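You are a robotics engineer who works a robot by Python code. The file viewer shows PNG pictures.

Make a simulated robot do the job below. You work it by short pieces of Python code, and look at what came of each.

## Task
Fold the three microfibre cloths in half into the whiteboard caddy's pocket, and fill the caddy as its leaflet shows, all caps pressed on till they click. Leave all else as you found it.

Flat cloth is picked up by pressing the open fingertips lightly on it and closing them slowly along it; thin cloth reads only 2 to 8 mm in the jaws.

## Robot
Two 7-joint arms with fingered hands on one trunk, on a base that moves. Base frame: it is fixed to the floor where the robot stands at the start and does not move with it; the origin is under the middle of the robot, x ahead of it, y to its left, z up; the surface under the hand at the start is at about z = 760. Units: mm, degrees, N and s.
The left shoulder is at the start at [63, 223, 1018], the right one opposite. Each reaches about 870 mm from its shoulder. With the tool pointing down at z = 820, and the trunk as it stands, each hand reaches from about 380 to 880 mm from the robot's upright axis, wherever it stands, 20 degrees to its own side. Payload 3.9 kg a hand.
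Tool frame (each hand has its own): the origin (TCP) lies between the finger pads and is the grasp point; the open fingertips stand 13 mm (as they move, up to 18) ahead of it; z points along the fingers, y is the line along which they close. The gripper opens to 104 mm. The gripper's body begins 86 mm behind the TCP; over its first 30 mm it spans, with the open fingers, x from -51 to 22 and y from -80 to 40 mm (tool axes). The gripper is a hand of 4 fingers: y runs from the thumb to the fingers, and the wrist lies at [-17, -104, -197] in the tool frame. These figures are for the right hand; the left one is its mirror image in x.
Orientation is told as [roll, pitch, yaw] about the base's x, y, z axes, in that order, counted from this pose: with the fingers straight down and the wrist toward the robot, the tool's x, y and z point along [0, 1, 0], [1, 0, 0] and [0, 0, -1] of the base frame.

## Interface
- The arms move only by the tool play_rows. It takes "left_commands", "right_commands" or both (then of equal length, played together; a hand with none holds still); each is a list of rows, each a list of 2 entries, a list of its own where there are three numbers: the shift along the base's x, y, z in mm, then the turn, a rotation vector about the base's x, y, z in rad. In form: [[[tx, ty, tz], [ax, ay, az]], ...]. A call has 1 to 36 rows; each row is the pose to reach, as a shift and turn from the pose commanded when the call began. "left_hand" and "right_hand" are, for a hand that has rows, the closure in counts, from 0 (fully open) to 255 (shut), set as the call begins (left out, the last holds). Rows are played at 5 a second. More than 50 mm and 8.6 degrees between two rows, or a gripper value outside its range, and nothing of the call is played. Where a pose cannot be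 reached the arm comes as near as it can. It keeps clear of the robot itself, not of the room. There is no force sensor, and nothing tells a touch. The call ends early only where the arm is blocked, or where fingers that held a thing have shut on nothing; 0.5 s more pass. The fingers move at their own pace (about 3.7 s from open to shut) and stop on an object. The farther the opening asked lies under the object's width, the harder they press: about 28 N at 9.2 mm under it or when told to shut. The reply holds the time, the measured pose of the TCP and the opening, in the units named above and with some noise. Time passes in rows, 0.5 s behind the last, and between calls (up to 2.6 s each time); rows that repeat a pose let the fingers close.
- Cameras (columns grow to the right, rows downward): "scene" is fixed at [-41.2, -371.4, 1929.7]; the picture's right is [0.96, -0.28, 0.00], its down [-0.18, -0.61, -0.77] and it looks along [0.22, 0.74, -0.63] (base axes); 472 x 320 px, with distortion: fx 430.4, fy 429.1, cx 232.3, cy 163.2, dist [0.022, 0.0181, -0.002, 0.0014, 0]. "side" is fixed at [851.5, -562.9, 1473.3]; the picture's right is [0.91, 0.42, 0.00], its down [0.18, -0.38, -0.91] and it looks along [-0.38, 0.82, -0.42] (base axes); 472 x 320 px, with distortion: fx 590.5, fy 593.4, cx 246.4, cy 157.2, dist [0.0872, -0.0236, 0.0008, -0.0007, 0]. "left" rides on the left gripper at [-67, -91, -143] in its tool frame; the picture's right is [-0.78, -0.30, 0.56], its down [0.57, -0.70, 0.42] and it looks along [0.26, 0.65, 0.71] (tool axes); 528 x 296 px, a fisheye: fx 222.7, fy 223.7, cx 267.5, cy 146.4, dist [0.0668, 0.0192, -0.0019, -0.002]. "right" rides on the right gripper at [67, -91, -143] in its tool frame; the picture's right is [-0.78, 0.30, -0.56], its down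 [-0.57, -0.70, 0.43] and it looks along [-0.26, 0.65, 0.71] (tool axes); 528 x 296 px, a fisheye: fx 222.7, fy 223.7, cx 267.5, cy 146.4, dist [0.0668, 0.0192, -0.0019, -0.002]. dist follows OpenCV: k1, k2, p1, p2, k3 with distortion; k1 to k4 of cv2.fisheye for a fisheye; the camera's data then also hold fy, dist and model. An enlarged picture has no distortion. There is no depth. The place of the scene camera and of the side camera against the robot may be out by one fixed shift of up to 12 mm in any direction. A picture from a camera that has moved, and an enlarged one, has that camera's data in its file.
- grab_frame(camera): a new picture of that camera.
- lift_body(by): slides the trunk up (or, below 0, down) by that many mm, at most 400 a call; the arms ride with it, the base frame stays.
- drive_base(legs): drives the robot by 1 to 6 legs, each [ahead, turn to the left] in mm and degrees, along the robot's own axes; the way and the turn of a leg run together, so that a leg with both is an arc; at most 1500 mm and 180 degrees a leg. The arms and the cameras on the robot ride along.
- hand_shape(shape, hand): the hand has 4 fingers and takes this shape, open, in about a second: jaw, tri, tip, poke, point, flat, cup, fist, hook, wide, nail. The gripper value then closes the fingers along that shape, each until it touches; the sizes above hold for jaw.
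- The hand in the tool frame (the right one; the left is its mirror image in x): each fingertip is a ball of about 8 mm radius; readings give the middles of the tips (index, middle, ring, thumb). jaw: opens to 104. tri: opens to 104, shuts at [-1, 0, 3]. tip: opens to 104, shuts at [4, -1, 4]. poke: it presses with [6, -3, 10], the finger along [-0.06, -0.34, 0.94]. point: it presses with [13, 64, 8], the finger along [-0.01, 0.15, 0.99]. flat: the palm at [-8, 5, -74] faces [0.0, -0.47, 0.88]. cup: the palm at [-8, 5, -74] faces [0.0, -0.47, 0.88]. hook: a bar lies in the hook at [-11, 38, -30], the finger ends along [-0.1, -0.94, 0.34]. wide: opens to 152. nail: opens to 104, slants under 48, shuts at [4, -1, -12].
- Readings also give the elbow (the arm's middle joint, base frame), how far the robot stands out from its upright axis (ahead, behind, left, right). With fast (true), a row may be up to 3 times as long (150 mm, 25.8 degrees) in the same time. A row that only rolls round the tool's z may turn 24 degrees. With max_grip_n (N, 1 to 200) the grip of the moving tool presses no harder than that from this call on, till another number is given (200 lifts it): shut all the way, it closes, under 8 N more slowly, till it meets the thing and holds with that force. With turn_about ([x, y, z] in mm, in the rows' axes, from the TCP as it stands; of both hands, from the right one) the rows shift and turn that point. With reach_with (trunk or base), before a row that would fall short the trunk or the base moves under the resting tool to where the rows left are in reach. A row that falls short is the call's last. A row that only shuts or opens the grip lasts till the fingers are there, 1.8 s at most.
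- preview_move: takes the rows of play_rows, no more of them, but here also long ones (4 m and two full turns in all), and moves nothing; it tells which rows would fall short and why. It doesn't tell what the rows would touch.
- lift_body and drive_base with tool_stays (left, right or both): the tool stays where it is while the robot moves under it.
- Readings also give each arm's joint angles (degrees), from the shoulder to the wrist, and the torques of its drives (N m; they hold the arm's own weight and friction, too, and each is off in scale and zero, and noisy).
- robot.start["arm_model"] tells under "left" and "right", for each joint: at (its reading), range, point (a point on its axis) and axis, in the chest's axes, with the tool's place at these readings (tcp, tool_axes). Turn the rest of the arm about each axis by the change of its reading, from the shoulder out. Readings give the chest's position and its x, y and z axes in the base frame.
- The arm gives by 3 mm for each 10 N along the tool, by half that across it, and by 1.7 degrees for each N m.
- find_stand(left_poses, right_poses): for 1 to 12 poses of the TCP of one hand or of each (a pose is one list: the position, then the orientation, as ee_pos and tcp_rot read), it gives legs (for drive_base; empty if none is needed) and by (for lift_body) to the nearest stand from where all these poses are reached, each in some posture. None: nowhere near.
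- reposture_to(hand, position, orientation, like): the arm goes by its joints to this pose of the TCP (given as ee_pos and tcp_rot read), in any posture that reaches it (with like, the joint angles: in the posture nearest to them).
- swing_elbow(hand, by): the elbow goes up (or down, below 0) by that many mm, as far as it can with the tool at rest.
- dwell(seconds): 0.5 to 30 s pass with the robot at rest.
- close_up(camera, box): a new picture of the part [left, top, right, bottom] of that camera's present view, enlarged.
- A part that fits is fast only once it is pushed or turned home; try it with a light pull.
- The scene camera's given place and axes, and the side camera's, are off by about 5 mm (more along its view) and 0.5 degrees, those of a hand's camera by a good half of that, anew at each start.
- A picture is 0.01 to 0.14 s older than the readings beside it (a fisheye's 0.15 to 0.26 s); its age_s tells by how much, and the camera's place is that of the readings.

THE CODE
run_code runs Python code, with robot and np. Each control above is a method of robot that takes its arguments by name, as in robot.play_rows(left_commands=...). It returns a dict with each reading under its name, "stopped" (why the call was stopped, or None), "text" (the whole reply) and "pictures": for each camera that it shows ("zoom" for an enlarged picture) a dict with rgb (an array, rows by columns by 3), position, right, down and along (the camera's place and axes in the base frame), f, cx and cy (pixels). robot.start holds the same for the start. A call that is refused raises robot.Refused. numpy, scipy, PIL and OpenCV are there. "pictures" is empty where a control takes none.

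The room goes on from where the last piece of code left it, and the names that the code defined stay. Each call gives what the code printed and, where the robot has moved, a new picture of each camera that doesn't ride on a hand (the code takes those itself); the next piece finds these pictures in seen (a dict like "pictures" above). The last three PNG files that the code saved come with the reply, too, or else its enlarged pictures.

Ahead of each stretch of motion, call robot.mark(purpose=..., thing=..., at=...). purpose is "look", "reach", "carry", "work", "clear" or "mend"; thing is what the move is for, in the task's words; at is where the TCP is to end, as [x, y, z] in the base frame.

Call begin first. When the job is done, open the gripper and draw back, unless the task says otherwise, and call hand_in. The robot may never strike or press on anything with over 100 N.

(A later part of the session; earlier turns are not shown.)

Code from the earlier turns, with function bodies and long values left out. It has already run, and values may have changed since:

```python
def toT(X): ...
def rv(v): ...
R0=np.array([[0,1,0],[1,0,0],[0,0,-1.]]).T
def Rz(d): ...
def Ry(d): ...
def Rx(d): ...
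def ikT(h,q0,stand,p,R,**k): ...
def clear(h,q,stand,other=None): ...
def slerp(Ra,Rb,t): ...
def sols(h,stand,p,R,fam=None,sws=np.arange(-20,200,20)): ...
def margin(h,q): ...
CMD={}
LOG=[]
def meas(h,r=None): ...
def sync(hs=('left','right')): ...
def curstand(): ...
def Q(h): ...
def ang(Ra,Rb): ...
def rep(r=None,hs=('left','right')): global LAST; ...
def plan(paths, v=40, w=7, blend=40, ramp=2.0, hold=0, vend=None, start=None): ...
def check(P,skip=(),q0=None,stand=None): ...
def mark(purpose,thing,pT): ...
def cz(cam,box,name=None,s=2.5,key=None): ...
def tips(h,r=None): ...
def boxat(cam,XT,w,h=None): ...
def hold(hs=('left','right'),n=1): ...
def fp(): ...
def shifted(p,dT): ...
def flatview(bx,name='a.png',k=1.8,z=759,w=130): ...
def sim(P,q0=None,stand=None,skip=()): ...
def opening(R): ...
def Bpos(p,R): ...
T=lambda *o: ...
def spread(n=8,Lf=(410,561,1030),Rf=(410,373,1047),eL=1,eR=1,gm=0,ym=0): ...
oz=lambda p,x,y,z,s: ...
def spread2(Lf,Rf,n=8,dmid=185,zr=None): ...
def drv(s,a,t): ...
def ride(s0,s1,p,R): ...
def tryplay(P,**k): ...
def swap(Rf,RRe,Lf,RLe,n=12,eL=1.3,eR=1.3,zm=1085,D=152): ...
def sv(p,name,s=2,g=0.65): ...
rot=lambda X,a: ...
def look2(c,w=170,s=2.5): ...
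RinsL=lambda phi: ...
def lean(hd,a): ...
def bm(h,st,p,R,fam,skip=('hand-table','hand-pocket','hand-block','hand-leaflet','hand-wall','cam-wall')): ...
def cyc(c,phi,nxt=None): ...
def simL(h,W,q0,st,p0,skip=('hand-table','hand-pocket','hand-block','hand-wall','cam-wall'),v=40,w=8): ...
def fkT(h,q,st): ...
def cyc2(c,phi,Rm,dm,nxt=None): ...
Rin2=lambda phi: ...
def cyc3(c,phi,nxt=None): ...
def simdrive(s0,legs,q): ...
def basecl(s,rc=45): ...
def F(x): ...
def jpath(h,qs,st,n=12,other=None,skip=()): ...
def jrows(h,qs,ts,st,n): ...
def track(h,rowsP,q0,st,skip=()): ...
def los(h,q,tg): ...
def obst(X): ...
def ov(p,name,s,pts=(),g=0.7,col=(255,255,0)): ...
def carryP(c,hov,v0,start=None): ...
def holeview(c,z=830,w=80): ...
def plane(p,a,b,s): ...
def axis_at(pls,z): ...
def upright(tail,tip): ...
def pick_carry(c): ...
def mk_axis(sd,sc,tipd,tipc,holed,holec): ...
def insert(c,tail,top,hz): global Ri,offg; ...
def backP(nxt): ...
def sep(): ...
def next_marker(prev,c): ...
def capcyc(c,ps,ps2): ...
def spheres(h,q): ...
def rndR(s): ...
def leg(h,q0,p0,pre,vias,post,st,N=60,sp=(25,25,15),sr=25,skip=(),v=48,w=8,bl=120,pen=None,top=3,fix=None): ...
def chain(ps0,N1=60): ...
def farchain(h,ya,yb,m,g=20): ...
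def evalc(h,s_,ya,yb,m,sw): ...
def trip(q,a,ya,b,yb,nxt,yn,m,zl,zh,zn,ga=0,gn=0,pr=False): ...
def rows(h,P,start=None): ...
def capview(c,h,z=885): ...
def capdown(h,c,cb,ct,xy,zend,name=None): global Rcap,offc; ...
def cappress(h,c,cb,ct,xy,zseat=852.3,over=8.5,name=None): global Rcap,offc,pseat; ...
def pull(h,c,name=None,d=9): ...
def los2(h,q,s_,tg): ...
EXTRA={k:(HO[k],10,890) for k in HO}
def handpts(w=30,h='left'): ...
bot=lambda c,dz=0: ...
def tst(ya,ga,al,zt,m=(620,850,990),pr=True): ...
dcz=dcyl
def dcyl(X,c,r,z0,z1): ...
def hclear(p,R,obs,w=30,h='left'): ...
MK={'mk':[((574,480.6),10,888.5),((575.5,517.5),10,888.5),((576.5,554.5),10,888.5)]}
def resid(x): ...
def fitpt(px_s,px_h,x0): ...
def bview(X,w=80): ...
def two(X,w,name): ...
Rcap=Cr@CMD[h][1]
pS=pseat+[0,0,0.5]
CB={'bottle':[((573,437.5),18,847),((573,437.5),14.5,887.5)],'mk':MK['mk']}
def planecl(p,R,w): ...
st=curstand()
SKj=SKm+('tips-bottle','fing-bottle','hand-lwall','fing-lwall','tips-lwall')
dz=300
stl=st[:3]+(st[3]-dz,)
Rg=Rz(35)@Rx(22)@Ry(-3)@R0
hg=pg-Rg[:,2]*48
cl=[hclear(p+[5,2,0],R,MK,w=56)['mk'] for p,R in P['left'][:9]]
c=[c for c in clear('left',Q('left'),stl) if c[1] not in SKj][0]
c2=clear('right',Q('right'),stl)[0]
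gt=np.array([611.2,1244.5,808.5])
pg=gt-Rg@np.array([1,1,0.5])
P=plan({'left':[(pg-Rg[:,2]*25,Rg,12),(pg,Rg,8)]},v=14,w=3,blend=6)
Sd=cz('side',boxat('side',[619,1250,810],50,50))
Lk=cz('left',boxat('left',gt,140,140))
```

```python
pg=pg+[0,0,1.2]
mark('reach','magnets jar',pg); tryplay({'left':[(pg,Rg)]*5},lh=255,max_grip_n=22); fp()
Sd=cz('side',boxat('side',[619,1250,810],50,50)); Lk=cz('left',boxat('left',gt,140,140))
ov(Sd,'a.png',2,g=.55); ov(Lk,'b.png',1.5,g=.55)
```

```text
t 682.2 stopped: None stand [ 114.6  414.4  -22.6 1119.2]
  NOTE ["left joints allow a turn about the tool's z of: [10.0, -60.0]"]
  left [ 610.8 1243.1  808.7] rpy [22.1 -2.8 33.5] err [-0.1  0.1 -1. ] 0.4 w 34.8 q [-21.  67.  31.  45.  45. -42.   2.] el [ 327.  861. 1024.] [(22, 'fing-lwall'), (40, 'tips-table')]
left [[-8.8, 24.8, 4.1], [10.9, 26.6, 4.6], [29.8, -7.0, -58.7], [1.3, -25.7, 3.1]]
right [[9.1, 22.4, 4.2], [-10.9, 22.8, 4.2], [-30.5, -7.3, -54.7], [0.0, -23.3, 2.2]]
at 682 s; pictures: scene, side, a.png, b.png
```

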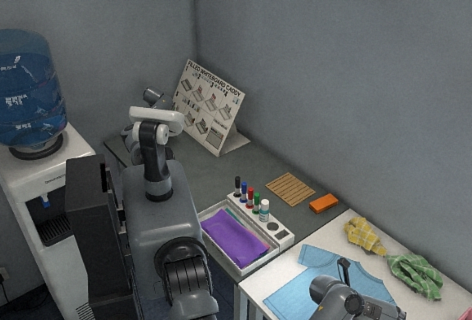

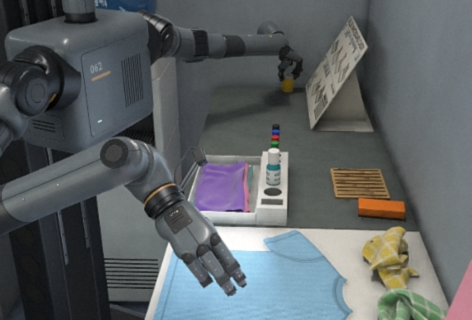

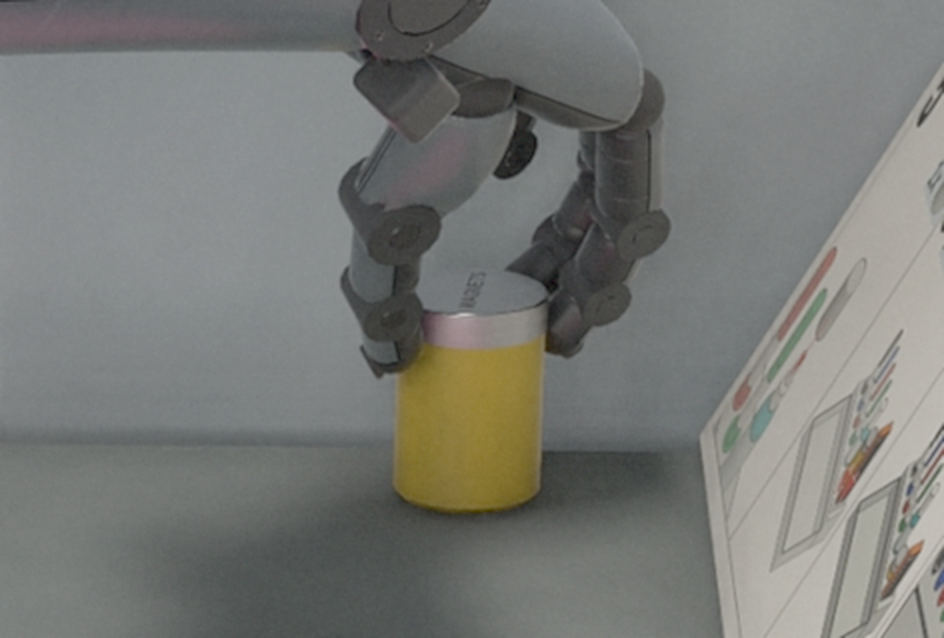

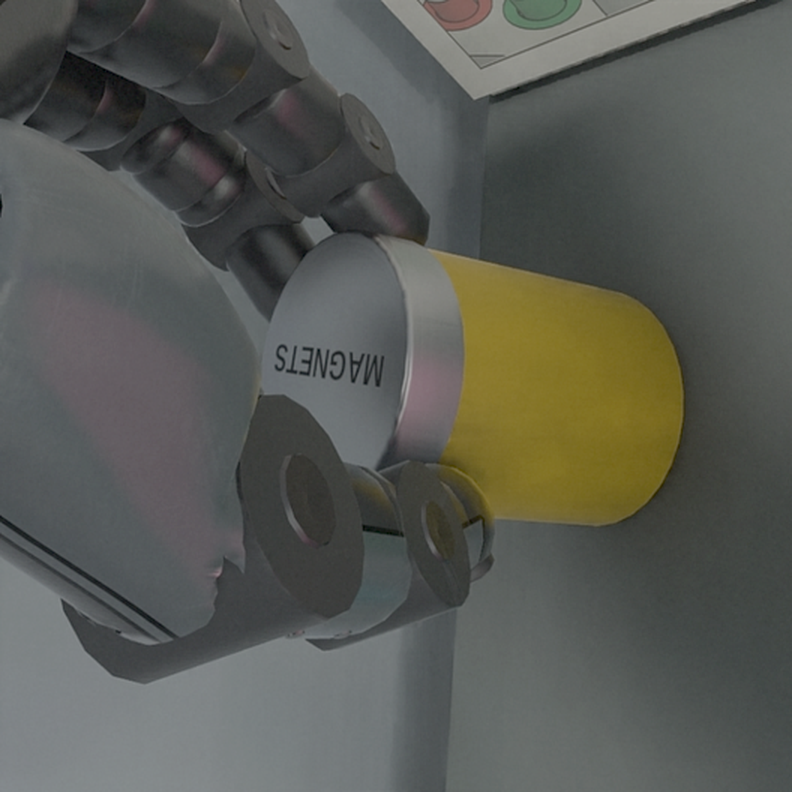

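```python
pm,Rm=meas('left'); bt=Rm.T@(np.array([610.2,1245,757.3])-pm); print(bt)
Rb_=Rz(-25)@Rx(22)@Ry(-3)@R0; hv=np.array([572-5.,389.3-2,813.])-Rb_@bt; print(hv)
mark('carry','magnets jar',hv)
r=robot.lift_body(by=dz); LAST=r; sync(); rep(r); fp()
Lk=cz('left',boxat('left',gt+[0,0,dz],140,140)); ov(Lk,'b.png',1.5,g=.55)
P=plan({'left':[(np.array([625,800,1030.]),slerp(Rg,Rb_,.5)),(hv+[0,-4,105],Rb_),(hv,Rb_,16)]},v=46,w=8,blend=[120,25]); check(P,skip=SKj)
for p,R in P['left'][-14:]:
    B=p+R@bt+[5,2,0]; print(B.round(0),hclear(p+[5,2,0],R,CB,w=35))
```

```text
[-17.5  -2.   48.3]
[565.7 385.8 864.4]
t 686.2 stopped: None stand [ 114.5  414.5  -22.6 1419.2]
  left [ 610.5 1243.1 1107.6] rpy [22.  -2.8 33.5] err [0. 0. 0.] 0.0 w 33.2 q [-21.  67.  31.  46.  46. -42.   2.] el [ 325.  862. 1324.] [(23, 'fing-lwall'), (163, 'elbow-jug')]
  right [ 504.7 -101.5 1219.9] rpy [ 27.6 -13.  -69.8] err [0. 0. 0.] 0.0 w 31.3 q [   0.   60.    7.  125. -154.   73. -100.] el [  26.  -63. 1276.] [(239, 'wrist-chest'), (322, 'up-oup')]
left [[-8.8, 24.8, 4.1], [10.9, 26.6, 4.6], [29.6, -4.8, -63.9], [1.3, -25.7, 3.1]]
right [[9.1, 22.4, 4.2], [-10.9, 22.8, 4.2], [-30.5, -7.3, -54.7], [0.0, -23.3, 2.2]]
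  sim left rows 27 err 0.1 margin 17 q [-11.  14. -43.  90. -44. -58.  50.] el [ 248.  656. 1136.] [(44, 'fore-chest', 19), (81, 'elbow-chest', 26), (96, 'elbow-jug', 4), (155, 'fing-leaflet', 8)]
[608. 646. 956.] {'bottle': 213.3, 'mk': 133.9}
[602. 601. 949.] {'bottle': 171.4, 'mk': 107.6}
[596. 556. 943.] {'bottle': 132.4, 'mk': 94.0}
[590. 511. 936.] {'bottle': 100.2, 'mk': 87.5}
[583. 466. 930.] {'bottle': 81.0, 'mk': 81.2}
[577. 421. 923.] {'bottle': 75.7, 'mk': 85.9}
[573. 394. 915.] {'bottle': 71.5, 'mk': 94.4}
[572. 387. 904.] {'bottle': 63.8, 'mk': 91.4}
[572. 386. 889.] {'bottle': 51.5, 'mk': 83.5}
[572. 387. 873.] {'bottle': 38.6, 'mk': 75.5}
[572. 388. 857.] {'bottle': 28.3, 'mk': 70.1}
[572. 388. 841.] {'bottle': 23.1, 'mk': 67.6}
[572. 389. 825.] {'bottle': 22.5, 'mk': 65.4}
[572. 389. 813.] {'bottle': 20.4, 'mk': 59.9}
at 686 s; pictures: scene, side, b.png
```

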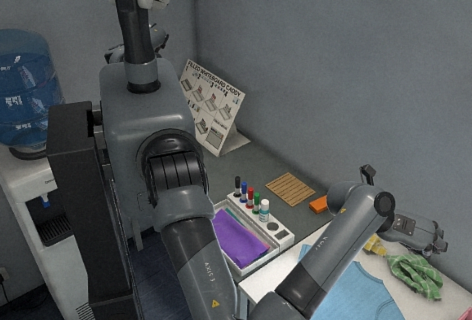

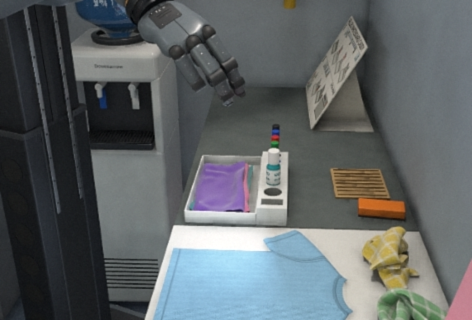

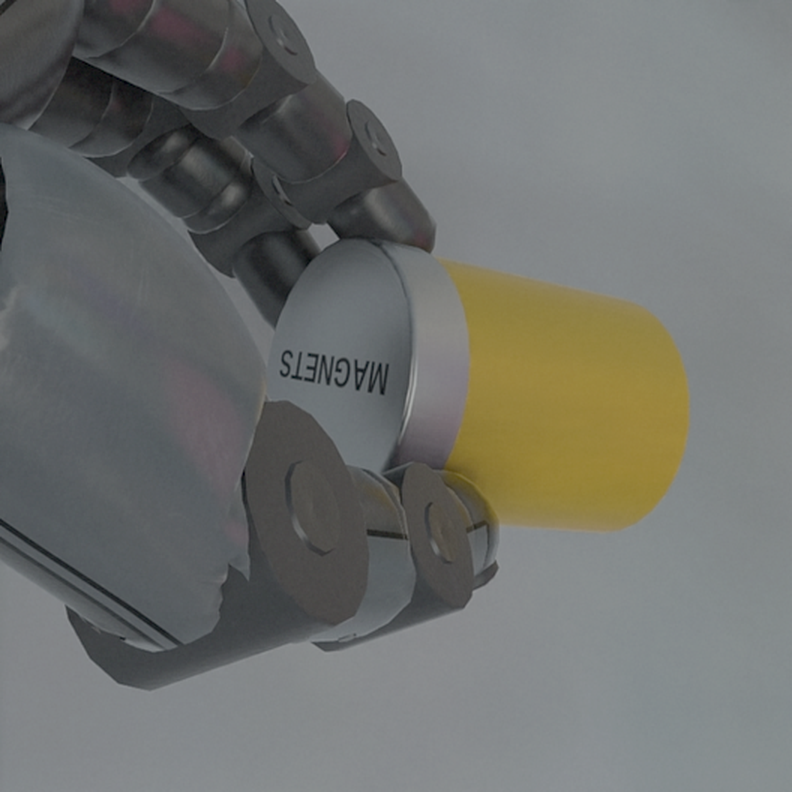

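```python
mark('carry','magnets jar',hv); tryplay(P); fp()
Sd1,Sc1=two([572,389,832],50,'a.png'); Lk=cz('left',boxat('left',[568,387,830],140,140)); ov(Lk,'b.png',1.6)
```

```text
t 692.1 stopped: None stand [ 114.3  414.   -22.6 1419.5]
  NOTE ["left joints allow a turn about the tool's z of: [270.0, -50.0]"]
  left [565.4 385.5 865.2] rpy [ 21.9  -2.7 -26. ] err [-0.4 -0.3  0.8] 0.2 w 32.9 q [-12.  14. -42.  90. -44. -58.  50.] el [ 245.  654. 1136.] [(16, 'tips-bottle'), (51, 'tips-block')]
left [[-8.8, 24.8, 4.1], [10.6, 24.6, 3.0], [29.9, -3.5, -65.0], [-0.4, -25.5, 3.9]]
right [[9.1, 22.4, 4.2], [-10.9, 22.8, 4.2], [-30.5, -7.3, -54.7], [0.0, -23.3, 2.2]]
at 692 s; pictures: scene, side, a.png, b.png
```

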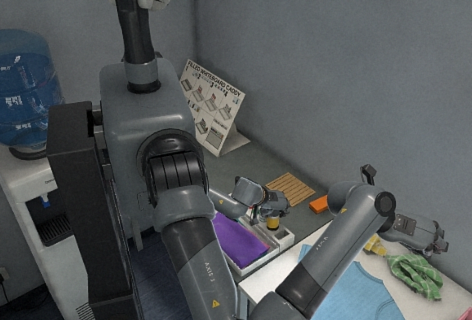

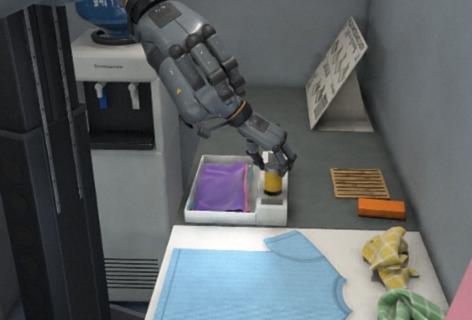

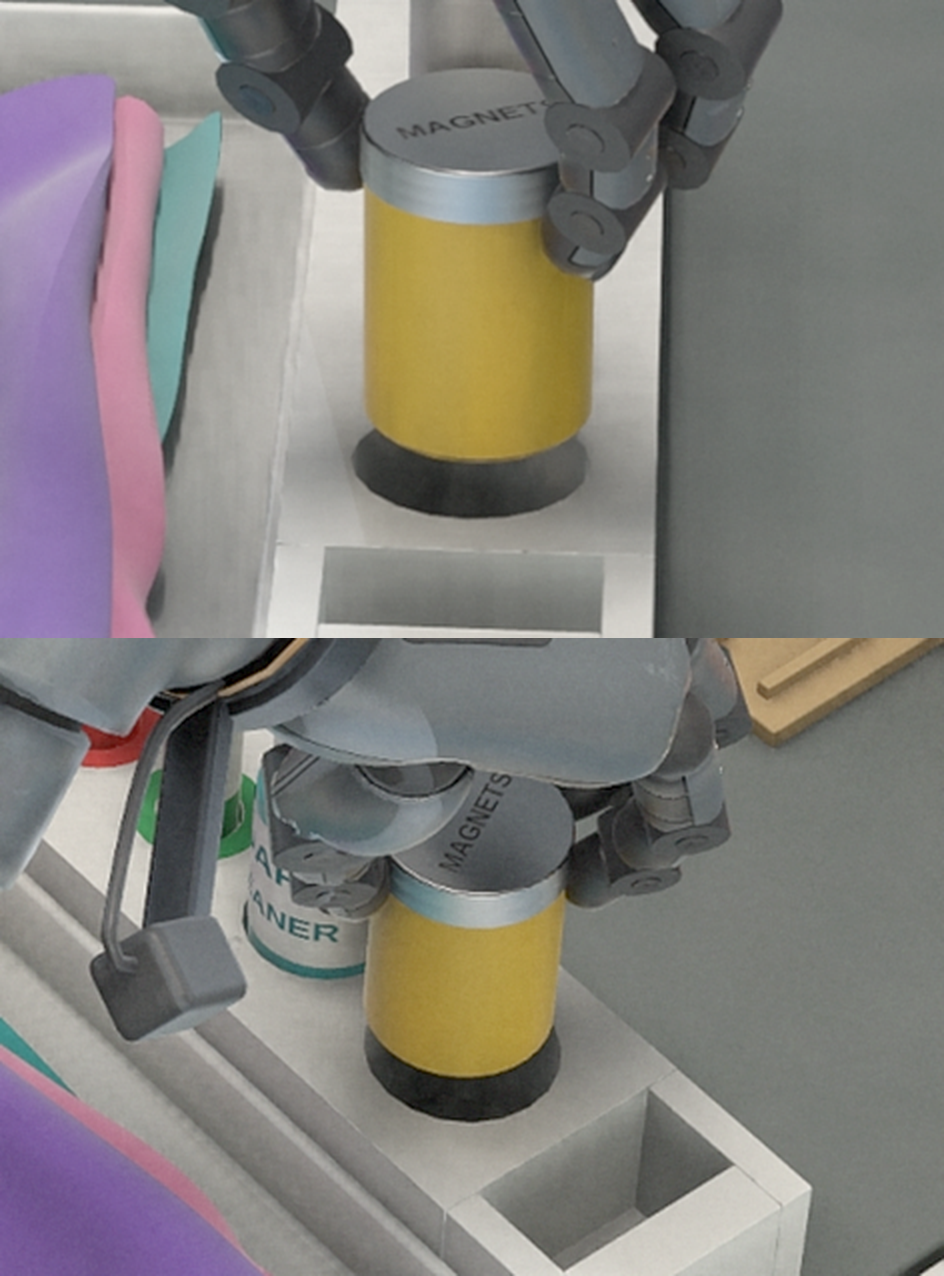

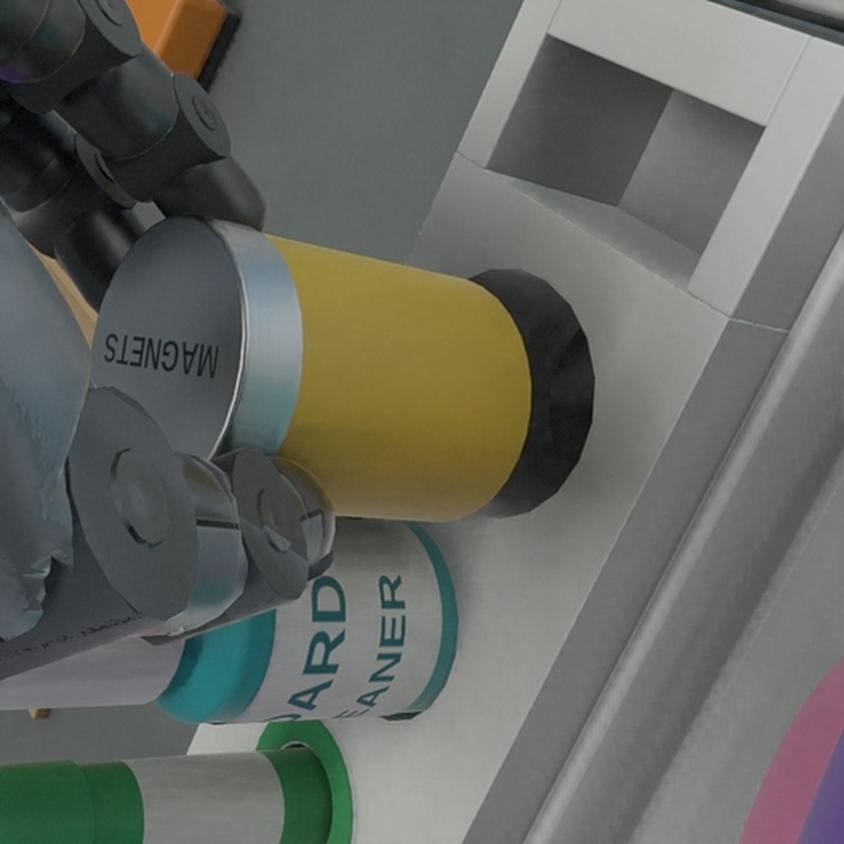

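```python
jb=T((Sd1,478.5,406,2),(Sc1,459,369,2)); jt=T((Sd1,478,119.5,2),(Sc1,477,183,2)); jh=T((Sd1,470,461.5,2),(Sc1,462.5,408,2)); print(jb,jt,jh)
Cr=upright(jb[0],jt[0]); print(ang(Cr,np.eye(3)))
SL=[oz(Sc1,x,y-638,802.2,2) for x,y in((481,1192),(647,1089),(733,1163),(566,1268))]; print(np.array(SL))
print([oz(Sd1,x,y,802.2,2) for x,y in((324,546),(604,555),(601,633),(319,624))])
```

```text
(array([573.3, 393. , 811.9]), [0.1, 0.1]) (array([572.4, 391.8, 871.4]), [0.2, 0.2]) (array([572.1, 389.9, 802.2]), [0.3, 0.3])
1.444125530935824
[[546.8 356.3 802.2]
 [595.7 355.5 802.2]
 [595.4 328.3 802.2]
 [546.5 329.2 802.2]]
[array([545.9, 356.6, 802.2]), array([596.4, 355.5, 802.2]), array([595.7, 327.4, 802.2]), array([545.8, 328.5, 802.2])]
at 692 s; pictures: none, as the robot has not moved
```

```python
sync(('left',)); h='left'
Ri=Cr@CMD[h][1]; offg=Cr@(jb[0]-CMD[h][0]); xy=(571.8,389.8)
P=plan({h:[(np.array([*xy,807.])-offg,Ri,3.5),(np.array([*xy,794.])-offg,Ri,4.5)]},v=6,w=2,blend=1.5,vend=3); check(P,skip=SKj)
pe=np.array([*xy,768.])-offg
print(hclear(pe+[5,4,0],Ri,CB,w=50),planecl(pe+[5,4,0],Ri,50))
mark('carry','magnets jar, into its hole',pe); tryplay(P); fp()
Sd1,Sc1=two([572,389,822],50,'a.png')
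```

```text
sim left rows 5 err 0.0 margin 36 q [-11.  13. -42.  87. -44. -55.  52.] el [ 248.  651. 1135.] [(77, 'elbow-chest', 4), (269, 'elbow-disp', 0), (285, 'fing-wall', 0), (287, 'elbow-jug', 0)]
{'bottle': 7.5, 'mk': 55.1} {'lwall': 889, 'leaflet': 476, 'block': 6, 'pocket': 22, 'table': 51}
t 693.5 stopped: None stand [ 114.5  414.   -22.6 1419.4]
  NOTE ["left joints allow a turn about the tool's z of: [260.0, -50.0]"]
  left [565.4 383.3 848.5] rpy [ 20.6  -2.3 -26. ] err [ 0.7 -0.   0.9] 0.2 w 32.9 q [-11.  13. -42.  87. -44. -55.  52.] el [ 248.  651. 1135.] [(18, 'tips-bottle'), (34, 'tips-block')]
left [[-8.8, 24.8, 4.1], [10.6, 24.6, 3.0], [29.9, -3.5, -65.0], [-0.4, -25.5, 3.9]]
right [[9.1, 22.4, 4.2], [-10.9, 22.8, 4.2], [-30.5, -7.3, -54.7], [0.0, -23.3, 2.2]]
at 693 s; pictures: scene, side, a.png
```

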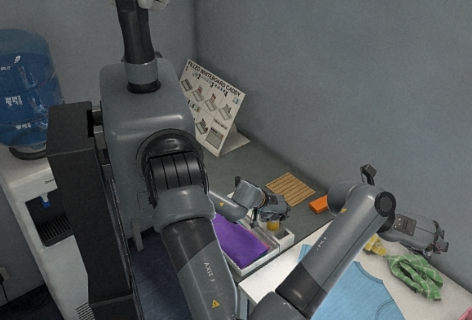

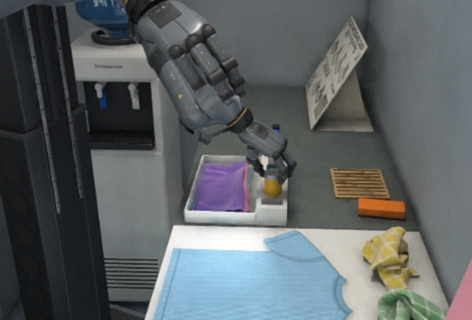

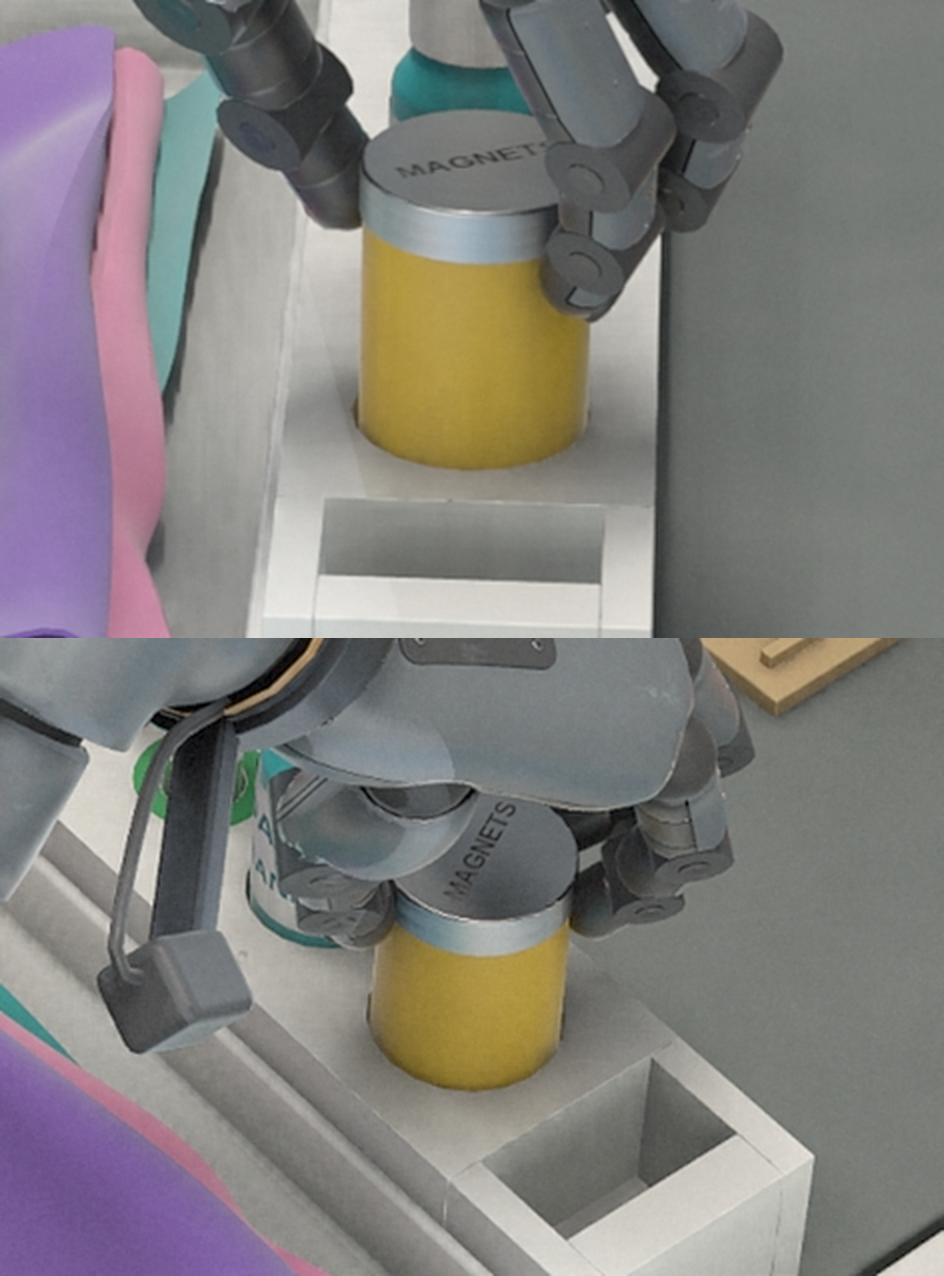

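```python
pe=pe+[-0.5,0.3,-1.0]
P=plan({h:[(pe+[0,0,14],Ri,7),(pe,Ri,5)]},v=8,w=2,blend=3)
mark('carry','magnets jar, into its hole',pe); tryplay(P)
e=meas(h)[0]-CMD[h][0]
if e[2]<3.5:
    mark('clear','magnets jar',pe+[0,-15,50]); tryplay(hold(('left',),3),lh=120); fp()
Sd1,Sc1=two([572,389,822],70,'a.png')
```

```text
t 695.0 stopped: None stand [ 114.7  414.1  -22.6 1419.4]
  NOTE ["left joints allow a turn about the tool's z of: [250.0, -50.0]"]
  left [564.6 383.6 821. ] rpy [ 20.5  -2.3 -26. ] err [ 0.4 -0.   0.4] 0.1 w 32.9 q [-10.  12. -42.  81. -46. -52.  56.] el [ 252.  643. 1133.] [(7, 'tips-block'), (18, 'tips-bottle')]
t 696.5 stopped: None stand [ 114.5  414.1  -22.6 1419.4]
  NOTE ["left joints allow a turn about the tool's z of: [250.0, -50.0]"]
  left [564.6 383.6 821.4] rpy [ 20.6  -2.3 -26. ] err [ 0.4 -0.   0.8] 0.2 w 55.6 q [-10.  12. -42.  81. -46. -52.  56.] el [ 253.  644. 1133.] [(7, 'tips-block'), (18, 'tips-bottle')]
left [[-10.1, 36.0, 4.3], [11.3, 35.3, 3.6], [29.8, -6.9, -53.8], [0.7, -36.7, 2.4]]
right [[9.1, 22.4, 4.2], [-10.9, 22.8, 4.2], [-30.5, -7.3, -54.7], [0.0, -23.3, 2.2]]
at 697 s; pictures: scene, side, a.png
```

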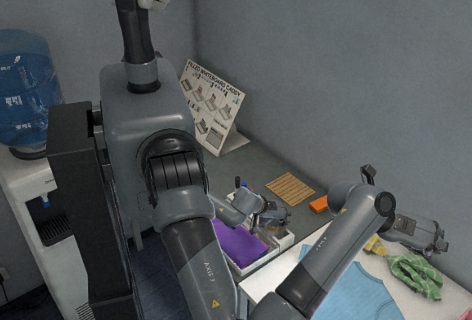

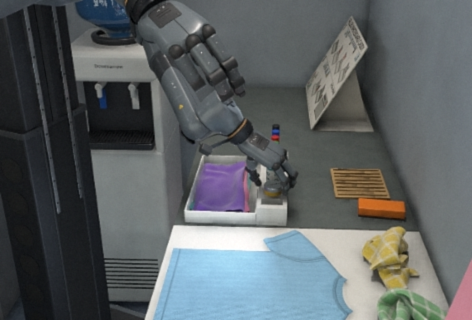

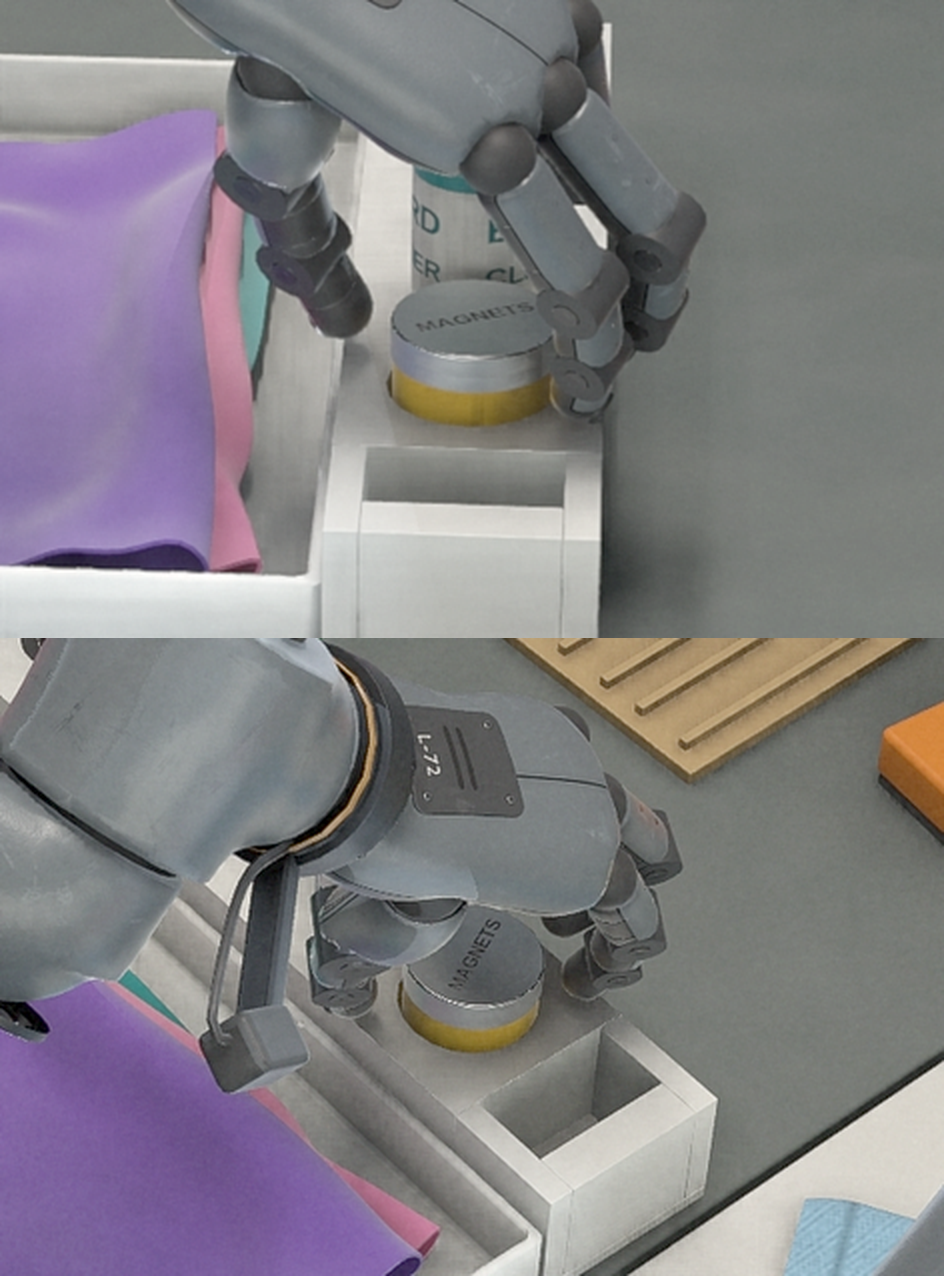

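```python
print(T((Sd1,473,318,2),(Sc1,476,316,2)))
seen_=set()
for r in LOG:
    for h in('left','right'):
        if r.get(h+'_shape')=='tip':
            k=(h,round(r[h+'_width']/8))
            if k not in seen_: seen_.add(k); print(r['time_s'],h,r[h+'_width'],r[h+'_fingertips'])
Se=cz('side',boxat('side',[825,376,770],70,70)); Ce=cz('scene',boxat('scene',[825,376,770],50,50))
ER=[(880.3,393.3,782),(873.2,346.3,782),(769.9,358.9,782),(776.4,405.3,782)]
ov(Se,'a.png',2,ER+[(a,b,757) for a,b,c in ER]); ov(Ce,'b.png',2,ER+[(a,b,757) for a,b,c in ER])
```

```text
(array([572.4, 388.2, 823.1]), [0.4, 0.4])
99.1 left 101.8 [[-11.7, 56.8, 2.9], [10.6, -2.2, -42.8], [30.0, -8.3, -49.9], [-0.1, -59.0, 1.1]]
102.4 left 35.4 [[-8.3, 25.1, 4.2], [11.2, -2.2, -46.5], [30.5, -6.1, -53.2], [0.0, -27.0, 2.2]]
105.8 left 13.5 [[-8.2, 13.4, 4.0], [11.2, -2.2, -46.5], [30.5, -6.1, -53.2], [0.0, -16.6, 2.4]]
108.3 left 6.2 [[-7.4, 7.4, 3.1], [10.7, -2.9, -49.4], [30.6, -7.0, -56.6], [-0.1, -7.4, 2.0]]
120.9 right 22.7 [[7.1, 18.8, 3.7], [-10.9, -3.1, -44.1], [-29.0, -6.8, -53.9], [0.3, -20.9, 2.1]]
123.6 right 0.0 [[7.0, 6.2, 5.1], [-10.9, -3.1, -44.1], [-29.0, -6.8, -53.9], [-0.3, -8.4, 3.8]]
132.2 left 0.0 [[-7.6, 4.8, 4.4], [11.3, -2.2, -48.4], [30.4, -6.6, -56.8], [1.0, -4.7, 2.9]]
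200.0 right 30.8 [[8.3, 21.8, 4.2], [-11.2, -2.5, -46.3], [-30.5, -6.6, -54.6], [-0.2, -24.0, 2.7]]
at 697 s; pictures: a.png, b.png
```

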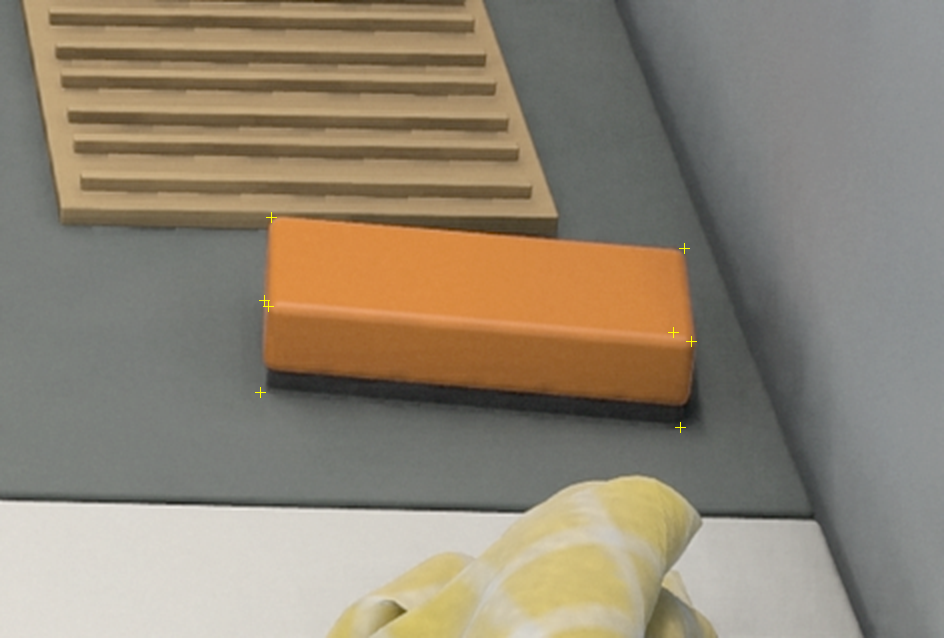

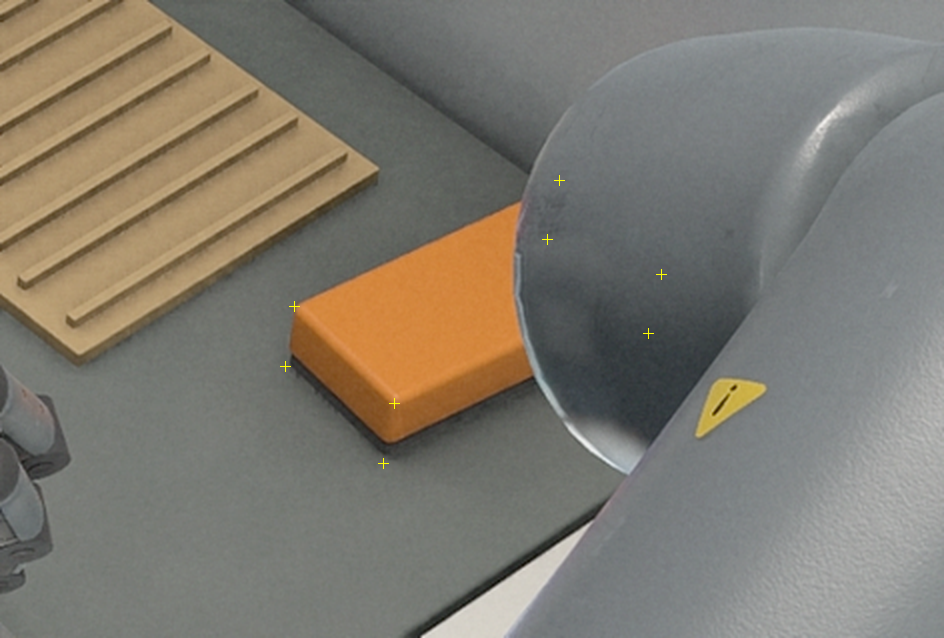

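```python
def handtip(w=47):
    e=(w-30)/2
    ch=[[(-8.5,22.5+e,2,8.5),(-10,30+e*.85,-12,12),(-10,36+e*.55,-38,13),(-10,29,-82,13)],
        [(11,-2,-46,8.5),(11,2,-32,12),(13,29,-38,13),(14,34,-84,13)],
        [(30,-7,-54,8.5),(31,-4,-40,12),(35,24,-42,13),(38,30,-84,13)],
        [(0,-22-e,1,8.5),(0,-34-e*.8,-17,13),(0,-42-e*.5,-51,16),(0,-35,-95,18)]]
    for x in(-10,14,36): ch.append([(x,28,-90,16),(x,-10,-105,18),(x*.6+6,-45,-130,22)])
    ch.append([(-70,-96,-149,21),(-30,-80,-150,15)])
    ch.append([(16,-62,-150,40),(17,-104,-197,45)])
    L=[]
    for c in ch:
        c=np.array(c,float)
        for a,b in zip(c[:-1],c[1:]): L+=[a+t*(b-a) for t in np.linspace(0,1,5)]
    return np.array(L)
CB['jar']=[((572.2,389),22.5,824)]; CB['mk']=[((574,480.6),10,888.5),((575.5,517.5),10,888.5),((576.5,554.5),10,888.5),((576.8,591.5),10,888.5)]
def tcl(p,R,w=47):
    L=handtip(w); X=p+L[:,:3]@R.T; o=obst(X); r={}
    for k,cs in CB.items():
        d=np.min([dcz(X,*c) for c in cs],0)-L[:,3]; r[k]=(round(float(d.min())),int(d.argmin()))
    for k in('block','table','wall'): d=o[k]-L[:,3]; r[k]=(round(float(d.min())),int(d.argmin()))
    return r
EXTRA['jar']=((572.2,389),22.5,824)
Ln=np.array([0.993,-0.118,0]); near=np.array([773.2,382.1,772.]); gp=np.array([-4.2,0,1.5])
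for lam in(35,40,45,50,55):
    for d in(13,):
        Rp=Rz(-6.8)@Ry(-lam)@Rz(-90)@R0; Rq=Rz(-1)@Rx(-(90-lam))@R0
        pp=near+Ln*d-Rp@gp; pq=np.array([571.2,342.2+2.5,763+104-d])-Rq@gp
        print(lam,'pick',tcl(pp,Rp,62)); print('    place',[ (z,tcl(pq+[0,0,z],Rq,60)['bottle'],tcl(pq+[0,0,z],Rq,60)['mk'][0]) for z in(0,10,20)])
```

```text
35 pick {'bottle': (63, 90), 'mk': (54, 90), 'jar': (96, 90), 'block': (53, 90), 'table': (4, 0), 'wall': (101, 34)}
    place [(0, (-18, 83), 0), (10, (-17, 82), 0), (20, (-7, 82), 4)]
40 pick {'bottle': (57, 90), 'mk': (47, 90), 'jar': (89, 90), 'block': (39, 90), 'table': (3, 0), 'wall': (103, 45)}
    place [(0, (-18, 82), 3), (10, (-8, 81), 6), (20, (1, 81), 12)]
45 pick {'bottle': (53, 90), 'mk': (42, 90), 'jar': (85, 90), 'block': (25, 90), 'table': (3, 0), 'wall': (103, 45)}
    place [(0, (-10, 81), 9), (10, (-1, 81), 14), (20, (5, 42), 21)]
50 pick {'bottle': (50, 90), 'mk': (37, 99), 'jar': (82, 90), 'block': (14, 90), 'table': (3, 0), 'wall': (104, 45)}
    place [(0, (-2, 81), 17), (10, (5, 43), 23), (20, (8, 42), 31)]
55 pick {'bottle': (41, 99), 'mk': (22, 99), 'jar': (77, 95), 'block': (7, 90), 'table': (3, 0), 'wall': (104, 45)}
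    place [(0, (5, 43), 26), (10, (8, 42), 33), (20, (12, 37), 40)]
at 697 s; pictures: none, as the robot has not moved
```

```python
lam=48; d=13; st=curstand(); toldc=np.array([-5.,-3,0])
Rp=Rz(-6.8)@Ry(-lam)@Rz(-90)@R0; Rq=Rz(-1)@Rx(-(90-lam))@R0
pp=near+Ln*d-Rp@gp+toldc; pq=np.array([571.2,342.2+2.5,763+104-d])-Rq@gp+toldc
SKe=SKj+('tips-jar','fing-jar')
for zt in(1419,1360,1300,1250,1200):
    s=st[:3]+(zt,); up=zt-st[3]
    print(zt,[(sw,q.round(0).tolist(),round(margin('left',q)),[c for c in clear('left',q,s,Q('right')) if c[1] not in SKe][0]) for sw,q in sols('left',s,pp,Rp,-1,np.arange(0,121,30))])
    print('   place',[(sw,q.round(0).tolist(),round(margin('left',q)),[c for c in clear('left',q,s,Q('right')) if c[1] not in SKe][0]) for sw,q in sols('left',s,pq+[0,0,20],Rq,-1,np.arange(0,91,30))])
```

```text
1419 [(np.int64(0), [27.0, 7.0, 10.0, 32.0, 83.0, -30.0, -160.0], 12, (18, 'cam-block')), (np.int64(30), [29.0, 15.0, -19.0, 29.0, 118.0, -24.0, -166.0], 6, (18, 'cam-block'))]
   place [(np.int64(0), [-26.0, -6.0, -13.0, 99.0, 20.0, -26.0, 20.0], 17, (-5, 'elbow-chest')), (np.int64(30), [-21.0, 15.0, -29.0, 94.0, -10.0, -15.0, 72.0], 38, (10, 'hand-bottle')), (np.int64(60), [-12.0, 32.0, -42.0, 87.0, -51.0, -14.0, 135.0], 37, (10, 'hand-bottle')), (np.int64(90), [4.0, 47.0, -64.0, 87.0, -60.0, -24.0, 166.0], 6, (10, 'hand-bottle'))]
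1360 [(np.int64(0), [14.0, 0.0, 9.0, 62.0, 54.0, -36.0, -131.0], 23, (18, 'cam-block')), (np.int64(30), [13.0, 19.0, -21.0, 64.0, 68.0, -19.0, -113.0], 42, (18, 'cam-block')), (np.int64(60), [31.0, 39.0, -62.0, 64.0, 123.0, 1.0, -127.0], 41, (18, 'cam-block')), (np.int64(90), [46.0, 38.0, -94.0, 43.0, -126.0, -20.0, 149.0], 23, (18, 'cam-block')), (np.int64(120), [53.0, 36.0, -113.0, 41.0, -105.0, -26.0, 145.0], 27, (18, 'cam-block'))]
   place [(np.int64(0), [-29.0, -5.0, -16.0, 110.0, 13.0, -34.0, 28.0], 18, (-9, 'elbow-chest')), (np.int64(30), [-24.0, 18.0, -29.0, 107.0, -7.0, -25.0, 71.0], 37, (10, 'hand-bottle')), (np.int64(60), [-12.0, 40.0, -45.0, 103.0, -34.0, -24.0, 122.0], 41, (10, 'hand-bottle')), (np.int64(90), [17.0, 59.0, -79.0, 102.0, -47.0, -35.0, 167.0], 5, (10, 'hand-bottle'))]
1300 [(np.int64(0), [9.0, -2.0, 9.0, 78.0, 42.0, -43.0, -118.0], 21, (18, 'cam-block')), (np.int64(30), [7.0, 17.0, -14.0, 79.0, 49.0, -29.0, -99.0], 40, (18, 'cam-block')), (np.int64(60), [12.0, 31.0, -34.0, 79.0, 46.0, -16.0, -75.0], 54, (15, 'cap-bottle')), (np.int64(90), [13.0, 31.0, -32.0, 59.0, -66.0, 15.0, 35.0], 54, (-17, 'fore-blue')), (np.int64(120), [53.0, 49.0, -101.0, 60.0, -106.0, -18.0, 134.0], 38, (18, 'cam-block'))]
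   place [(np.int64(0), [-31.0, -4.0, -19.0, 121.0, 7.0, -42.0, 34.0], 19, (-9, 'elbow-chest')), (np.int64(30), [-25.0, 21.0, -29.0, 119.0, -5.0, -34.0, 70.0], 25, (10, 'hand-bottle')), (np.int64(60), [-12.0, 46.0, -44.0, 116.0, -23.0, -32.0, 114.0], 28, (10, 'hand-bottle')), (np.int64(90), [18.0, 66.0, -78.0, 115.0, -37.0, -39.0, 158.0], 14, (10, 'hand-bottle'))]
1250 [(np.int64(0), [7.0, -3.0, 8.0, 88.0, 36.0, -49.0, -111.0], 20, (18, 'cam-block')), (np.int64(30), [5.0, 18.0, -13.0, 89.0, 42.0, -35.0, -90.0], 41, (14, 'fore-green')), (np.int64(60), [10.0, 35.0, -33.0, 88.0, 38.0, -21.0, -64.0], 56, (5, 'fore-red')), (np.int64(90), [21.0, 49.0, -56.0, 79.0, -14.0, -3.0, 7.0], 65, (-19, 'fore-blue')), (np.int64(120), [47.0, 58.0, -84.0, 72.0, -117.0, -7.0, 136.0], 36, (18, 'cam-block'))]
   place [(np.int64(0), [-31.0, -3.0, -21.0, 129.0, 4.0, -49.0, 38.0], 15, (-5, 'elbow-chest')), (np.int64(30), [-25.0, 23.0, -29.0, 128.0, -3.0, -42.0, 71.0], 16, (10, 'hand-bottle')), (np.int64(60), [-13.0, 49.0, -42.0, 126.0, -16.0, -39.0, 109.0], 18, (10, 'hand-bottle')), (np.int64(90), [19.0, 72.0, -75.0, 125.0, -29.0, -42.0, 151.0], 19, (10, 'hand-bottle'))]
1200 [(np.int64(0), [6.0, -3.0, 7.0, 96.0, 32.0, -55.0, -105.0], 20, (9, 'fore-green')), (np.int64(30), [4.0, 19.0, -12.0, 97.0, 38.0, -41.0, -83.0], 42, (2, 'fore-green')), (np.int64(60), [10.0, 40.0, -31.0, 97.0, 36.0, -26.0, -58.0], 47, (-6, 'fore-red')), (np.int64(90), [23.0, 56.0, -57.0, 92.0, 3.0, -10.0, -5.0], 52, (-19, 'fore-blue')), (np.int64(120), [20.0, 52.0, -43.0, 79.0, -92.0, 13.0, 84.0], 65, (13, 'fore-black'))]
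   place [(np.int64(0), [-29.0, -3.0, -22.0, 136.0, 2.0, -57.0, 41.0], 8, (-12, 'fore-chest')), (np.int64(30), [-23.0, 25.0, -28.0, 135.0, -1.0, -51.0, 71.0], 9, (10, 'hand-bottle')), (np.int64(60), [-12.0, 52.0, -39.0, 135.0, -9.0, -46.0, 105.0], 9, (10, 'hand-bottle')), (np.int64(90), [20.0, 77.0, -71.0, 134.0, -21.0, -45.0, 146.0], 10, (10, 'hand-bottle'))]
at 697 s; pictures: none, as the robot has not moved
```

```python
dz=60; stl=st[:3]+(st[3]-dz,)
def pathcl(Pl,w,off=np.array([5,3,0.])):
    worst={}
    for i,(p,R) in enumerate(Pl):
        for k,(d_,j) in tcl(p+off,R,w).items():
            if d_<worst.get(k,(999,))[0]: worst[k]=(d_,i,j)
    return worst
p0,R0c=CMD['left']
hg=pp+[0,0,48]
P=plan({'left':[(p0+[0,-14,62],R0c,14),(np.array([680,365,935.]),slerp(R0c,Rp,.5)),(hg+[0,0,dz],Rp)]},v=40,w=8,blend=[15,60])
o=track('left',P['left'],Q('left'),st,SKe); print(len(P['left']),o[:4]); print(o[4][::3].round(0)); print(pathcl(P['left'][3:],56))
q1=o[4][-1]; q2,e=ikT('left',q1,stl,pp,Rp); print(e,q2.round(0),[c for c in clear('left',q2,stl,Q('right')) if c[1] not in SKe][:4])
# eraser corners in tool frame
cs=np.array([[a,b,z] for a,b,_ in ER for z in(757,782)]); csT=(cs-(pp-toldc))@Rp
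hq=pq+[0,0,52]
P2=plan({'left':[(pp+[0,0,45],Rp,14),(np.array([715,350,935.]),slerp(Rp,Rq,.42)),(hq+[10,0,28],Rq),(hq,Rq,10)]},v=36,w=8,blend=[15,70,15],start={'left':(pp,Rp)})
o2=track('left',P2['left'],q2,stl,SKe); print(len(P2['left']),o2[:4]); print(o2[4][::3].round(0)); print(pathcl(P2['left'],45))
for p,R in P2['left']:
    X=p-toldc+csT@R.T; ob=obst(X); print(p.round(0),{k:round(float(ob[k].min())) for k in('table','wall','block','jar','bottle')})
```

```text
16 (np.float64(0.1), 35, (46, 'cam-green'), 10)
[[-10.  12. -42.  83. -46. -53.  55.]
 [-11.  12. -42.  91. -43. -58.  49.]
 [ -8.  17. -42.  95. -38. -54.  39.]
 [  0.  29. -43.  95. -28. -41.  24.]
 [ 10.  37. -47.  81. -25. -16.  16.]
 [ 17.  35. -47.  62. -27.   6.   7.]]
{'bottle': (23, 3, 46), 'mk': (44, 10, 90), 'jar': (36, 0, 45), 'block': (56, 0, 0), 'table': (101, 0, 0), 'wall': (104, 12, 45)}
0.0015156141284631056 [ 17.  24. -39.  46. -27.  14.  -4.] [(-13, 'fore-red'), (-7, 'fore-blue'), (0, 'cap-green'), (18, 'cam-block')]
23 (np.float64(0.0), 27, (-5, 'fore-red'), 7)
[[ 17.  26. -41.  50. -28.  12.  -1.]
 [ 17.  35. -47.  63. -28.   6.  10.]
 [ 16.  46. -52.  82. -18.  -7.  30.]
 [ 12.  50. -49.  98.  -7. -19.  43.]
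 [  2.  46. -41. 106.  -5. -26.  55.]
 [ -9.  37. -35. 112.  -5. -31.  66.]
 [-20.  27. -31. 117.  -6. -34.  76.]
 [-23.  24. -31. 114.  -8. -30.  77.]]
{'bottle': (22, 22, 37), 'mk': (20, 5, 90), 'jar': (75, 22, 39), 'block': (25, 0, 90), 'table': (13, 0, 0), 'wall': (104, 0, 45)}
[783. 377. 786.] {'table': 10, 'wall': 25, 'block': 160, 'jar': 177, 'bottle': 188}
[783. 377. 800.] {'table': 24, 'wall': 25, 'block': 160, 'jar': 177, 'bottle': 188}
[782. 377. 814.] {'table': 37, 'wall': 25, 'block': 160, 'jar': 177, 'bottle': 188}
[780. 376. 826.] {'table': 47, 'wall': 28, 'block': 157, 'jar': 175, 'bottle': 184}
[771. 373. 841.] {'table': 55, 'wall': 38, 'block': 150, 'jar': 166, 'bottle': 174}
[760. 368. 859.] {'table': 64, 'wall': 49, 'block': 141, 'jar': 153, 'bottle': 162}
[750. 364. 876.] {'table': 72, 'wall': 59, 'block': 135, 'jar': 142, 'bottle': 151}
[740. 360. 894.] {'table': 81, 'wall': 70, 'block': 132, 'jar': 136, 'bottle': 141}
[729. 356. 910.] {'table': 90, 'wall': 83, 'block': 133, 'jar': 133, 'bottle': 133}
[717. 353. 923.] {'table': 95, 'wall': 98, 'block': 134, 'jar': 131, 'bottle': 126}
[704. 351. 931.] {'table': 97, 'wall': 115, 'block': 134, 'jar': 129, 'bottle': 119}
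[690. 349. 934.] {'table': 94, 'wall': 134, 'block': 132, 'jar': 125, 'bottle': 113}
[674. 349. 934.] {'table': 90, 'wall': 155, 'block': 107, 'jar': 116, 'bottle': 105}
[659. 348. 934.] {'table': 86, 'wall': 177, 'block': 83, 'jar': 91, 'bottle': 97}
[643. 348. 934.] {'table': 83, 'wall': 199, 'block': 61, 'jar': 68, 'bottle': 87}
[628. 347. 933.] {'table': 81, 'wall': 222, 'block': 43, 'jar': 48, 'bottle': 69}
[612. 347. 933.] {'table': 81, 'wall': 245, 'block': 36, 'jar': 29, 'bottle': 58}
[597. 346. 933.] {'table': 82, 'wall': 269, 'block': 37, 'jar': 18, 'bottle': 55}
[583. 346. 932.] {'table': 84, 'wall': 290, 'block': 39, 'jar': 19, 'bottle': 61}
[576. 346. 928.] {'table': 80, 'wall': 300, 'block': 35, 'jar': 19, 'bottle': 65}
[572. 346. 921.] {'table': 74, 'wall': 304, 'block': 29, 'jar': 17, 'bottle': 67}
[569. 346. 912.] {'table': 65, 'wall': 307, 'block': 20, 'jar': 18, 'bottle': 67}
[566. 346. 904.] {'table': 57, 'wall': 310, 'block': 12, 'jar': 19, 'bottle': 68}
at 697 s; pictures: none, as the robot has not moved
```

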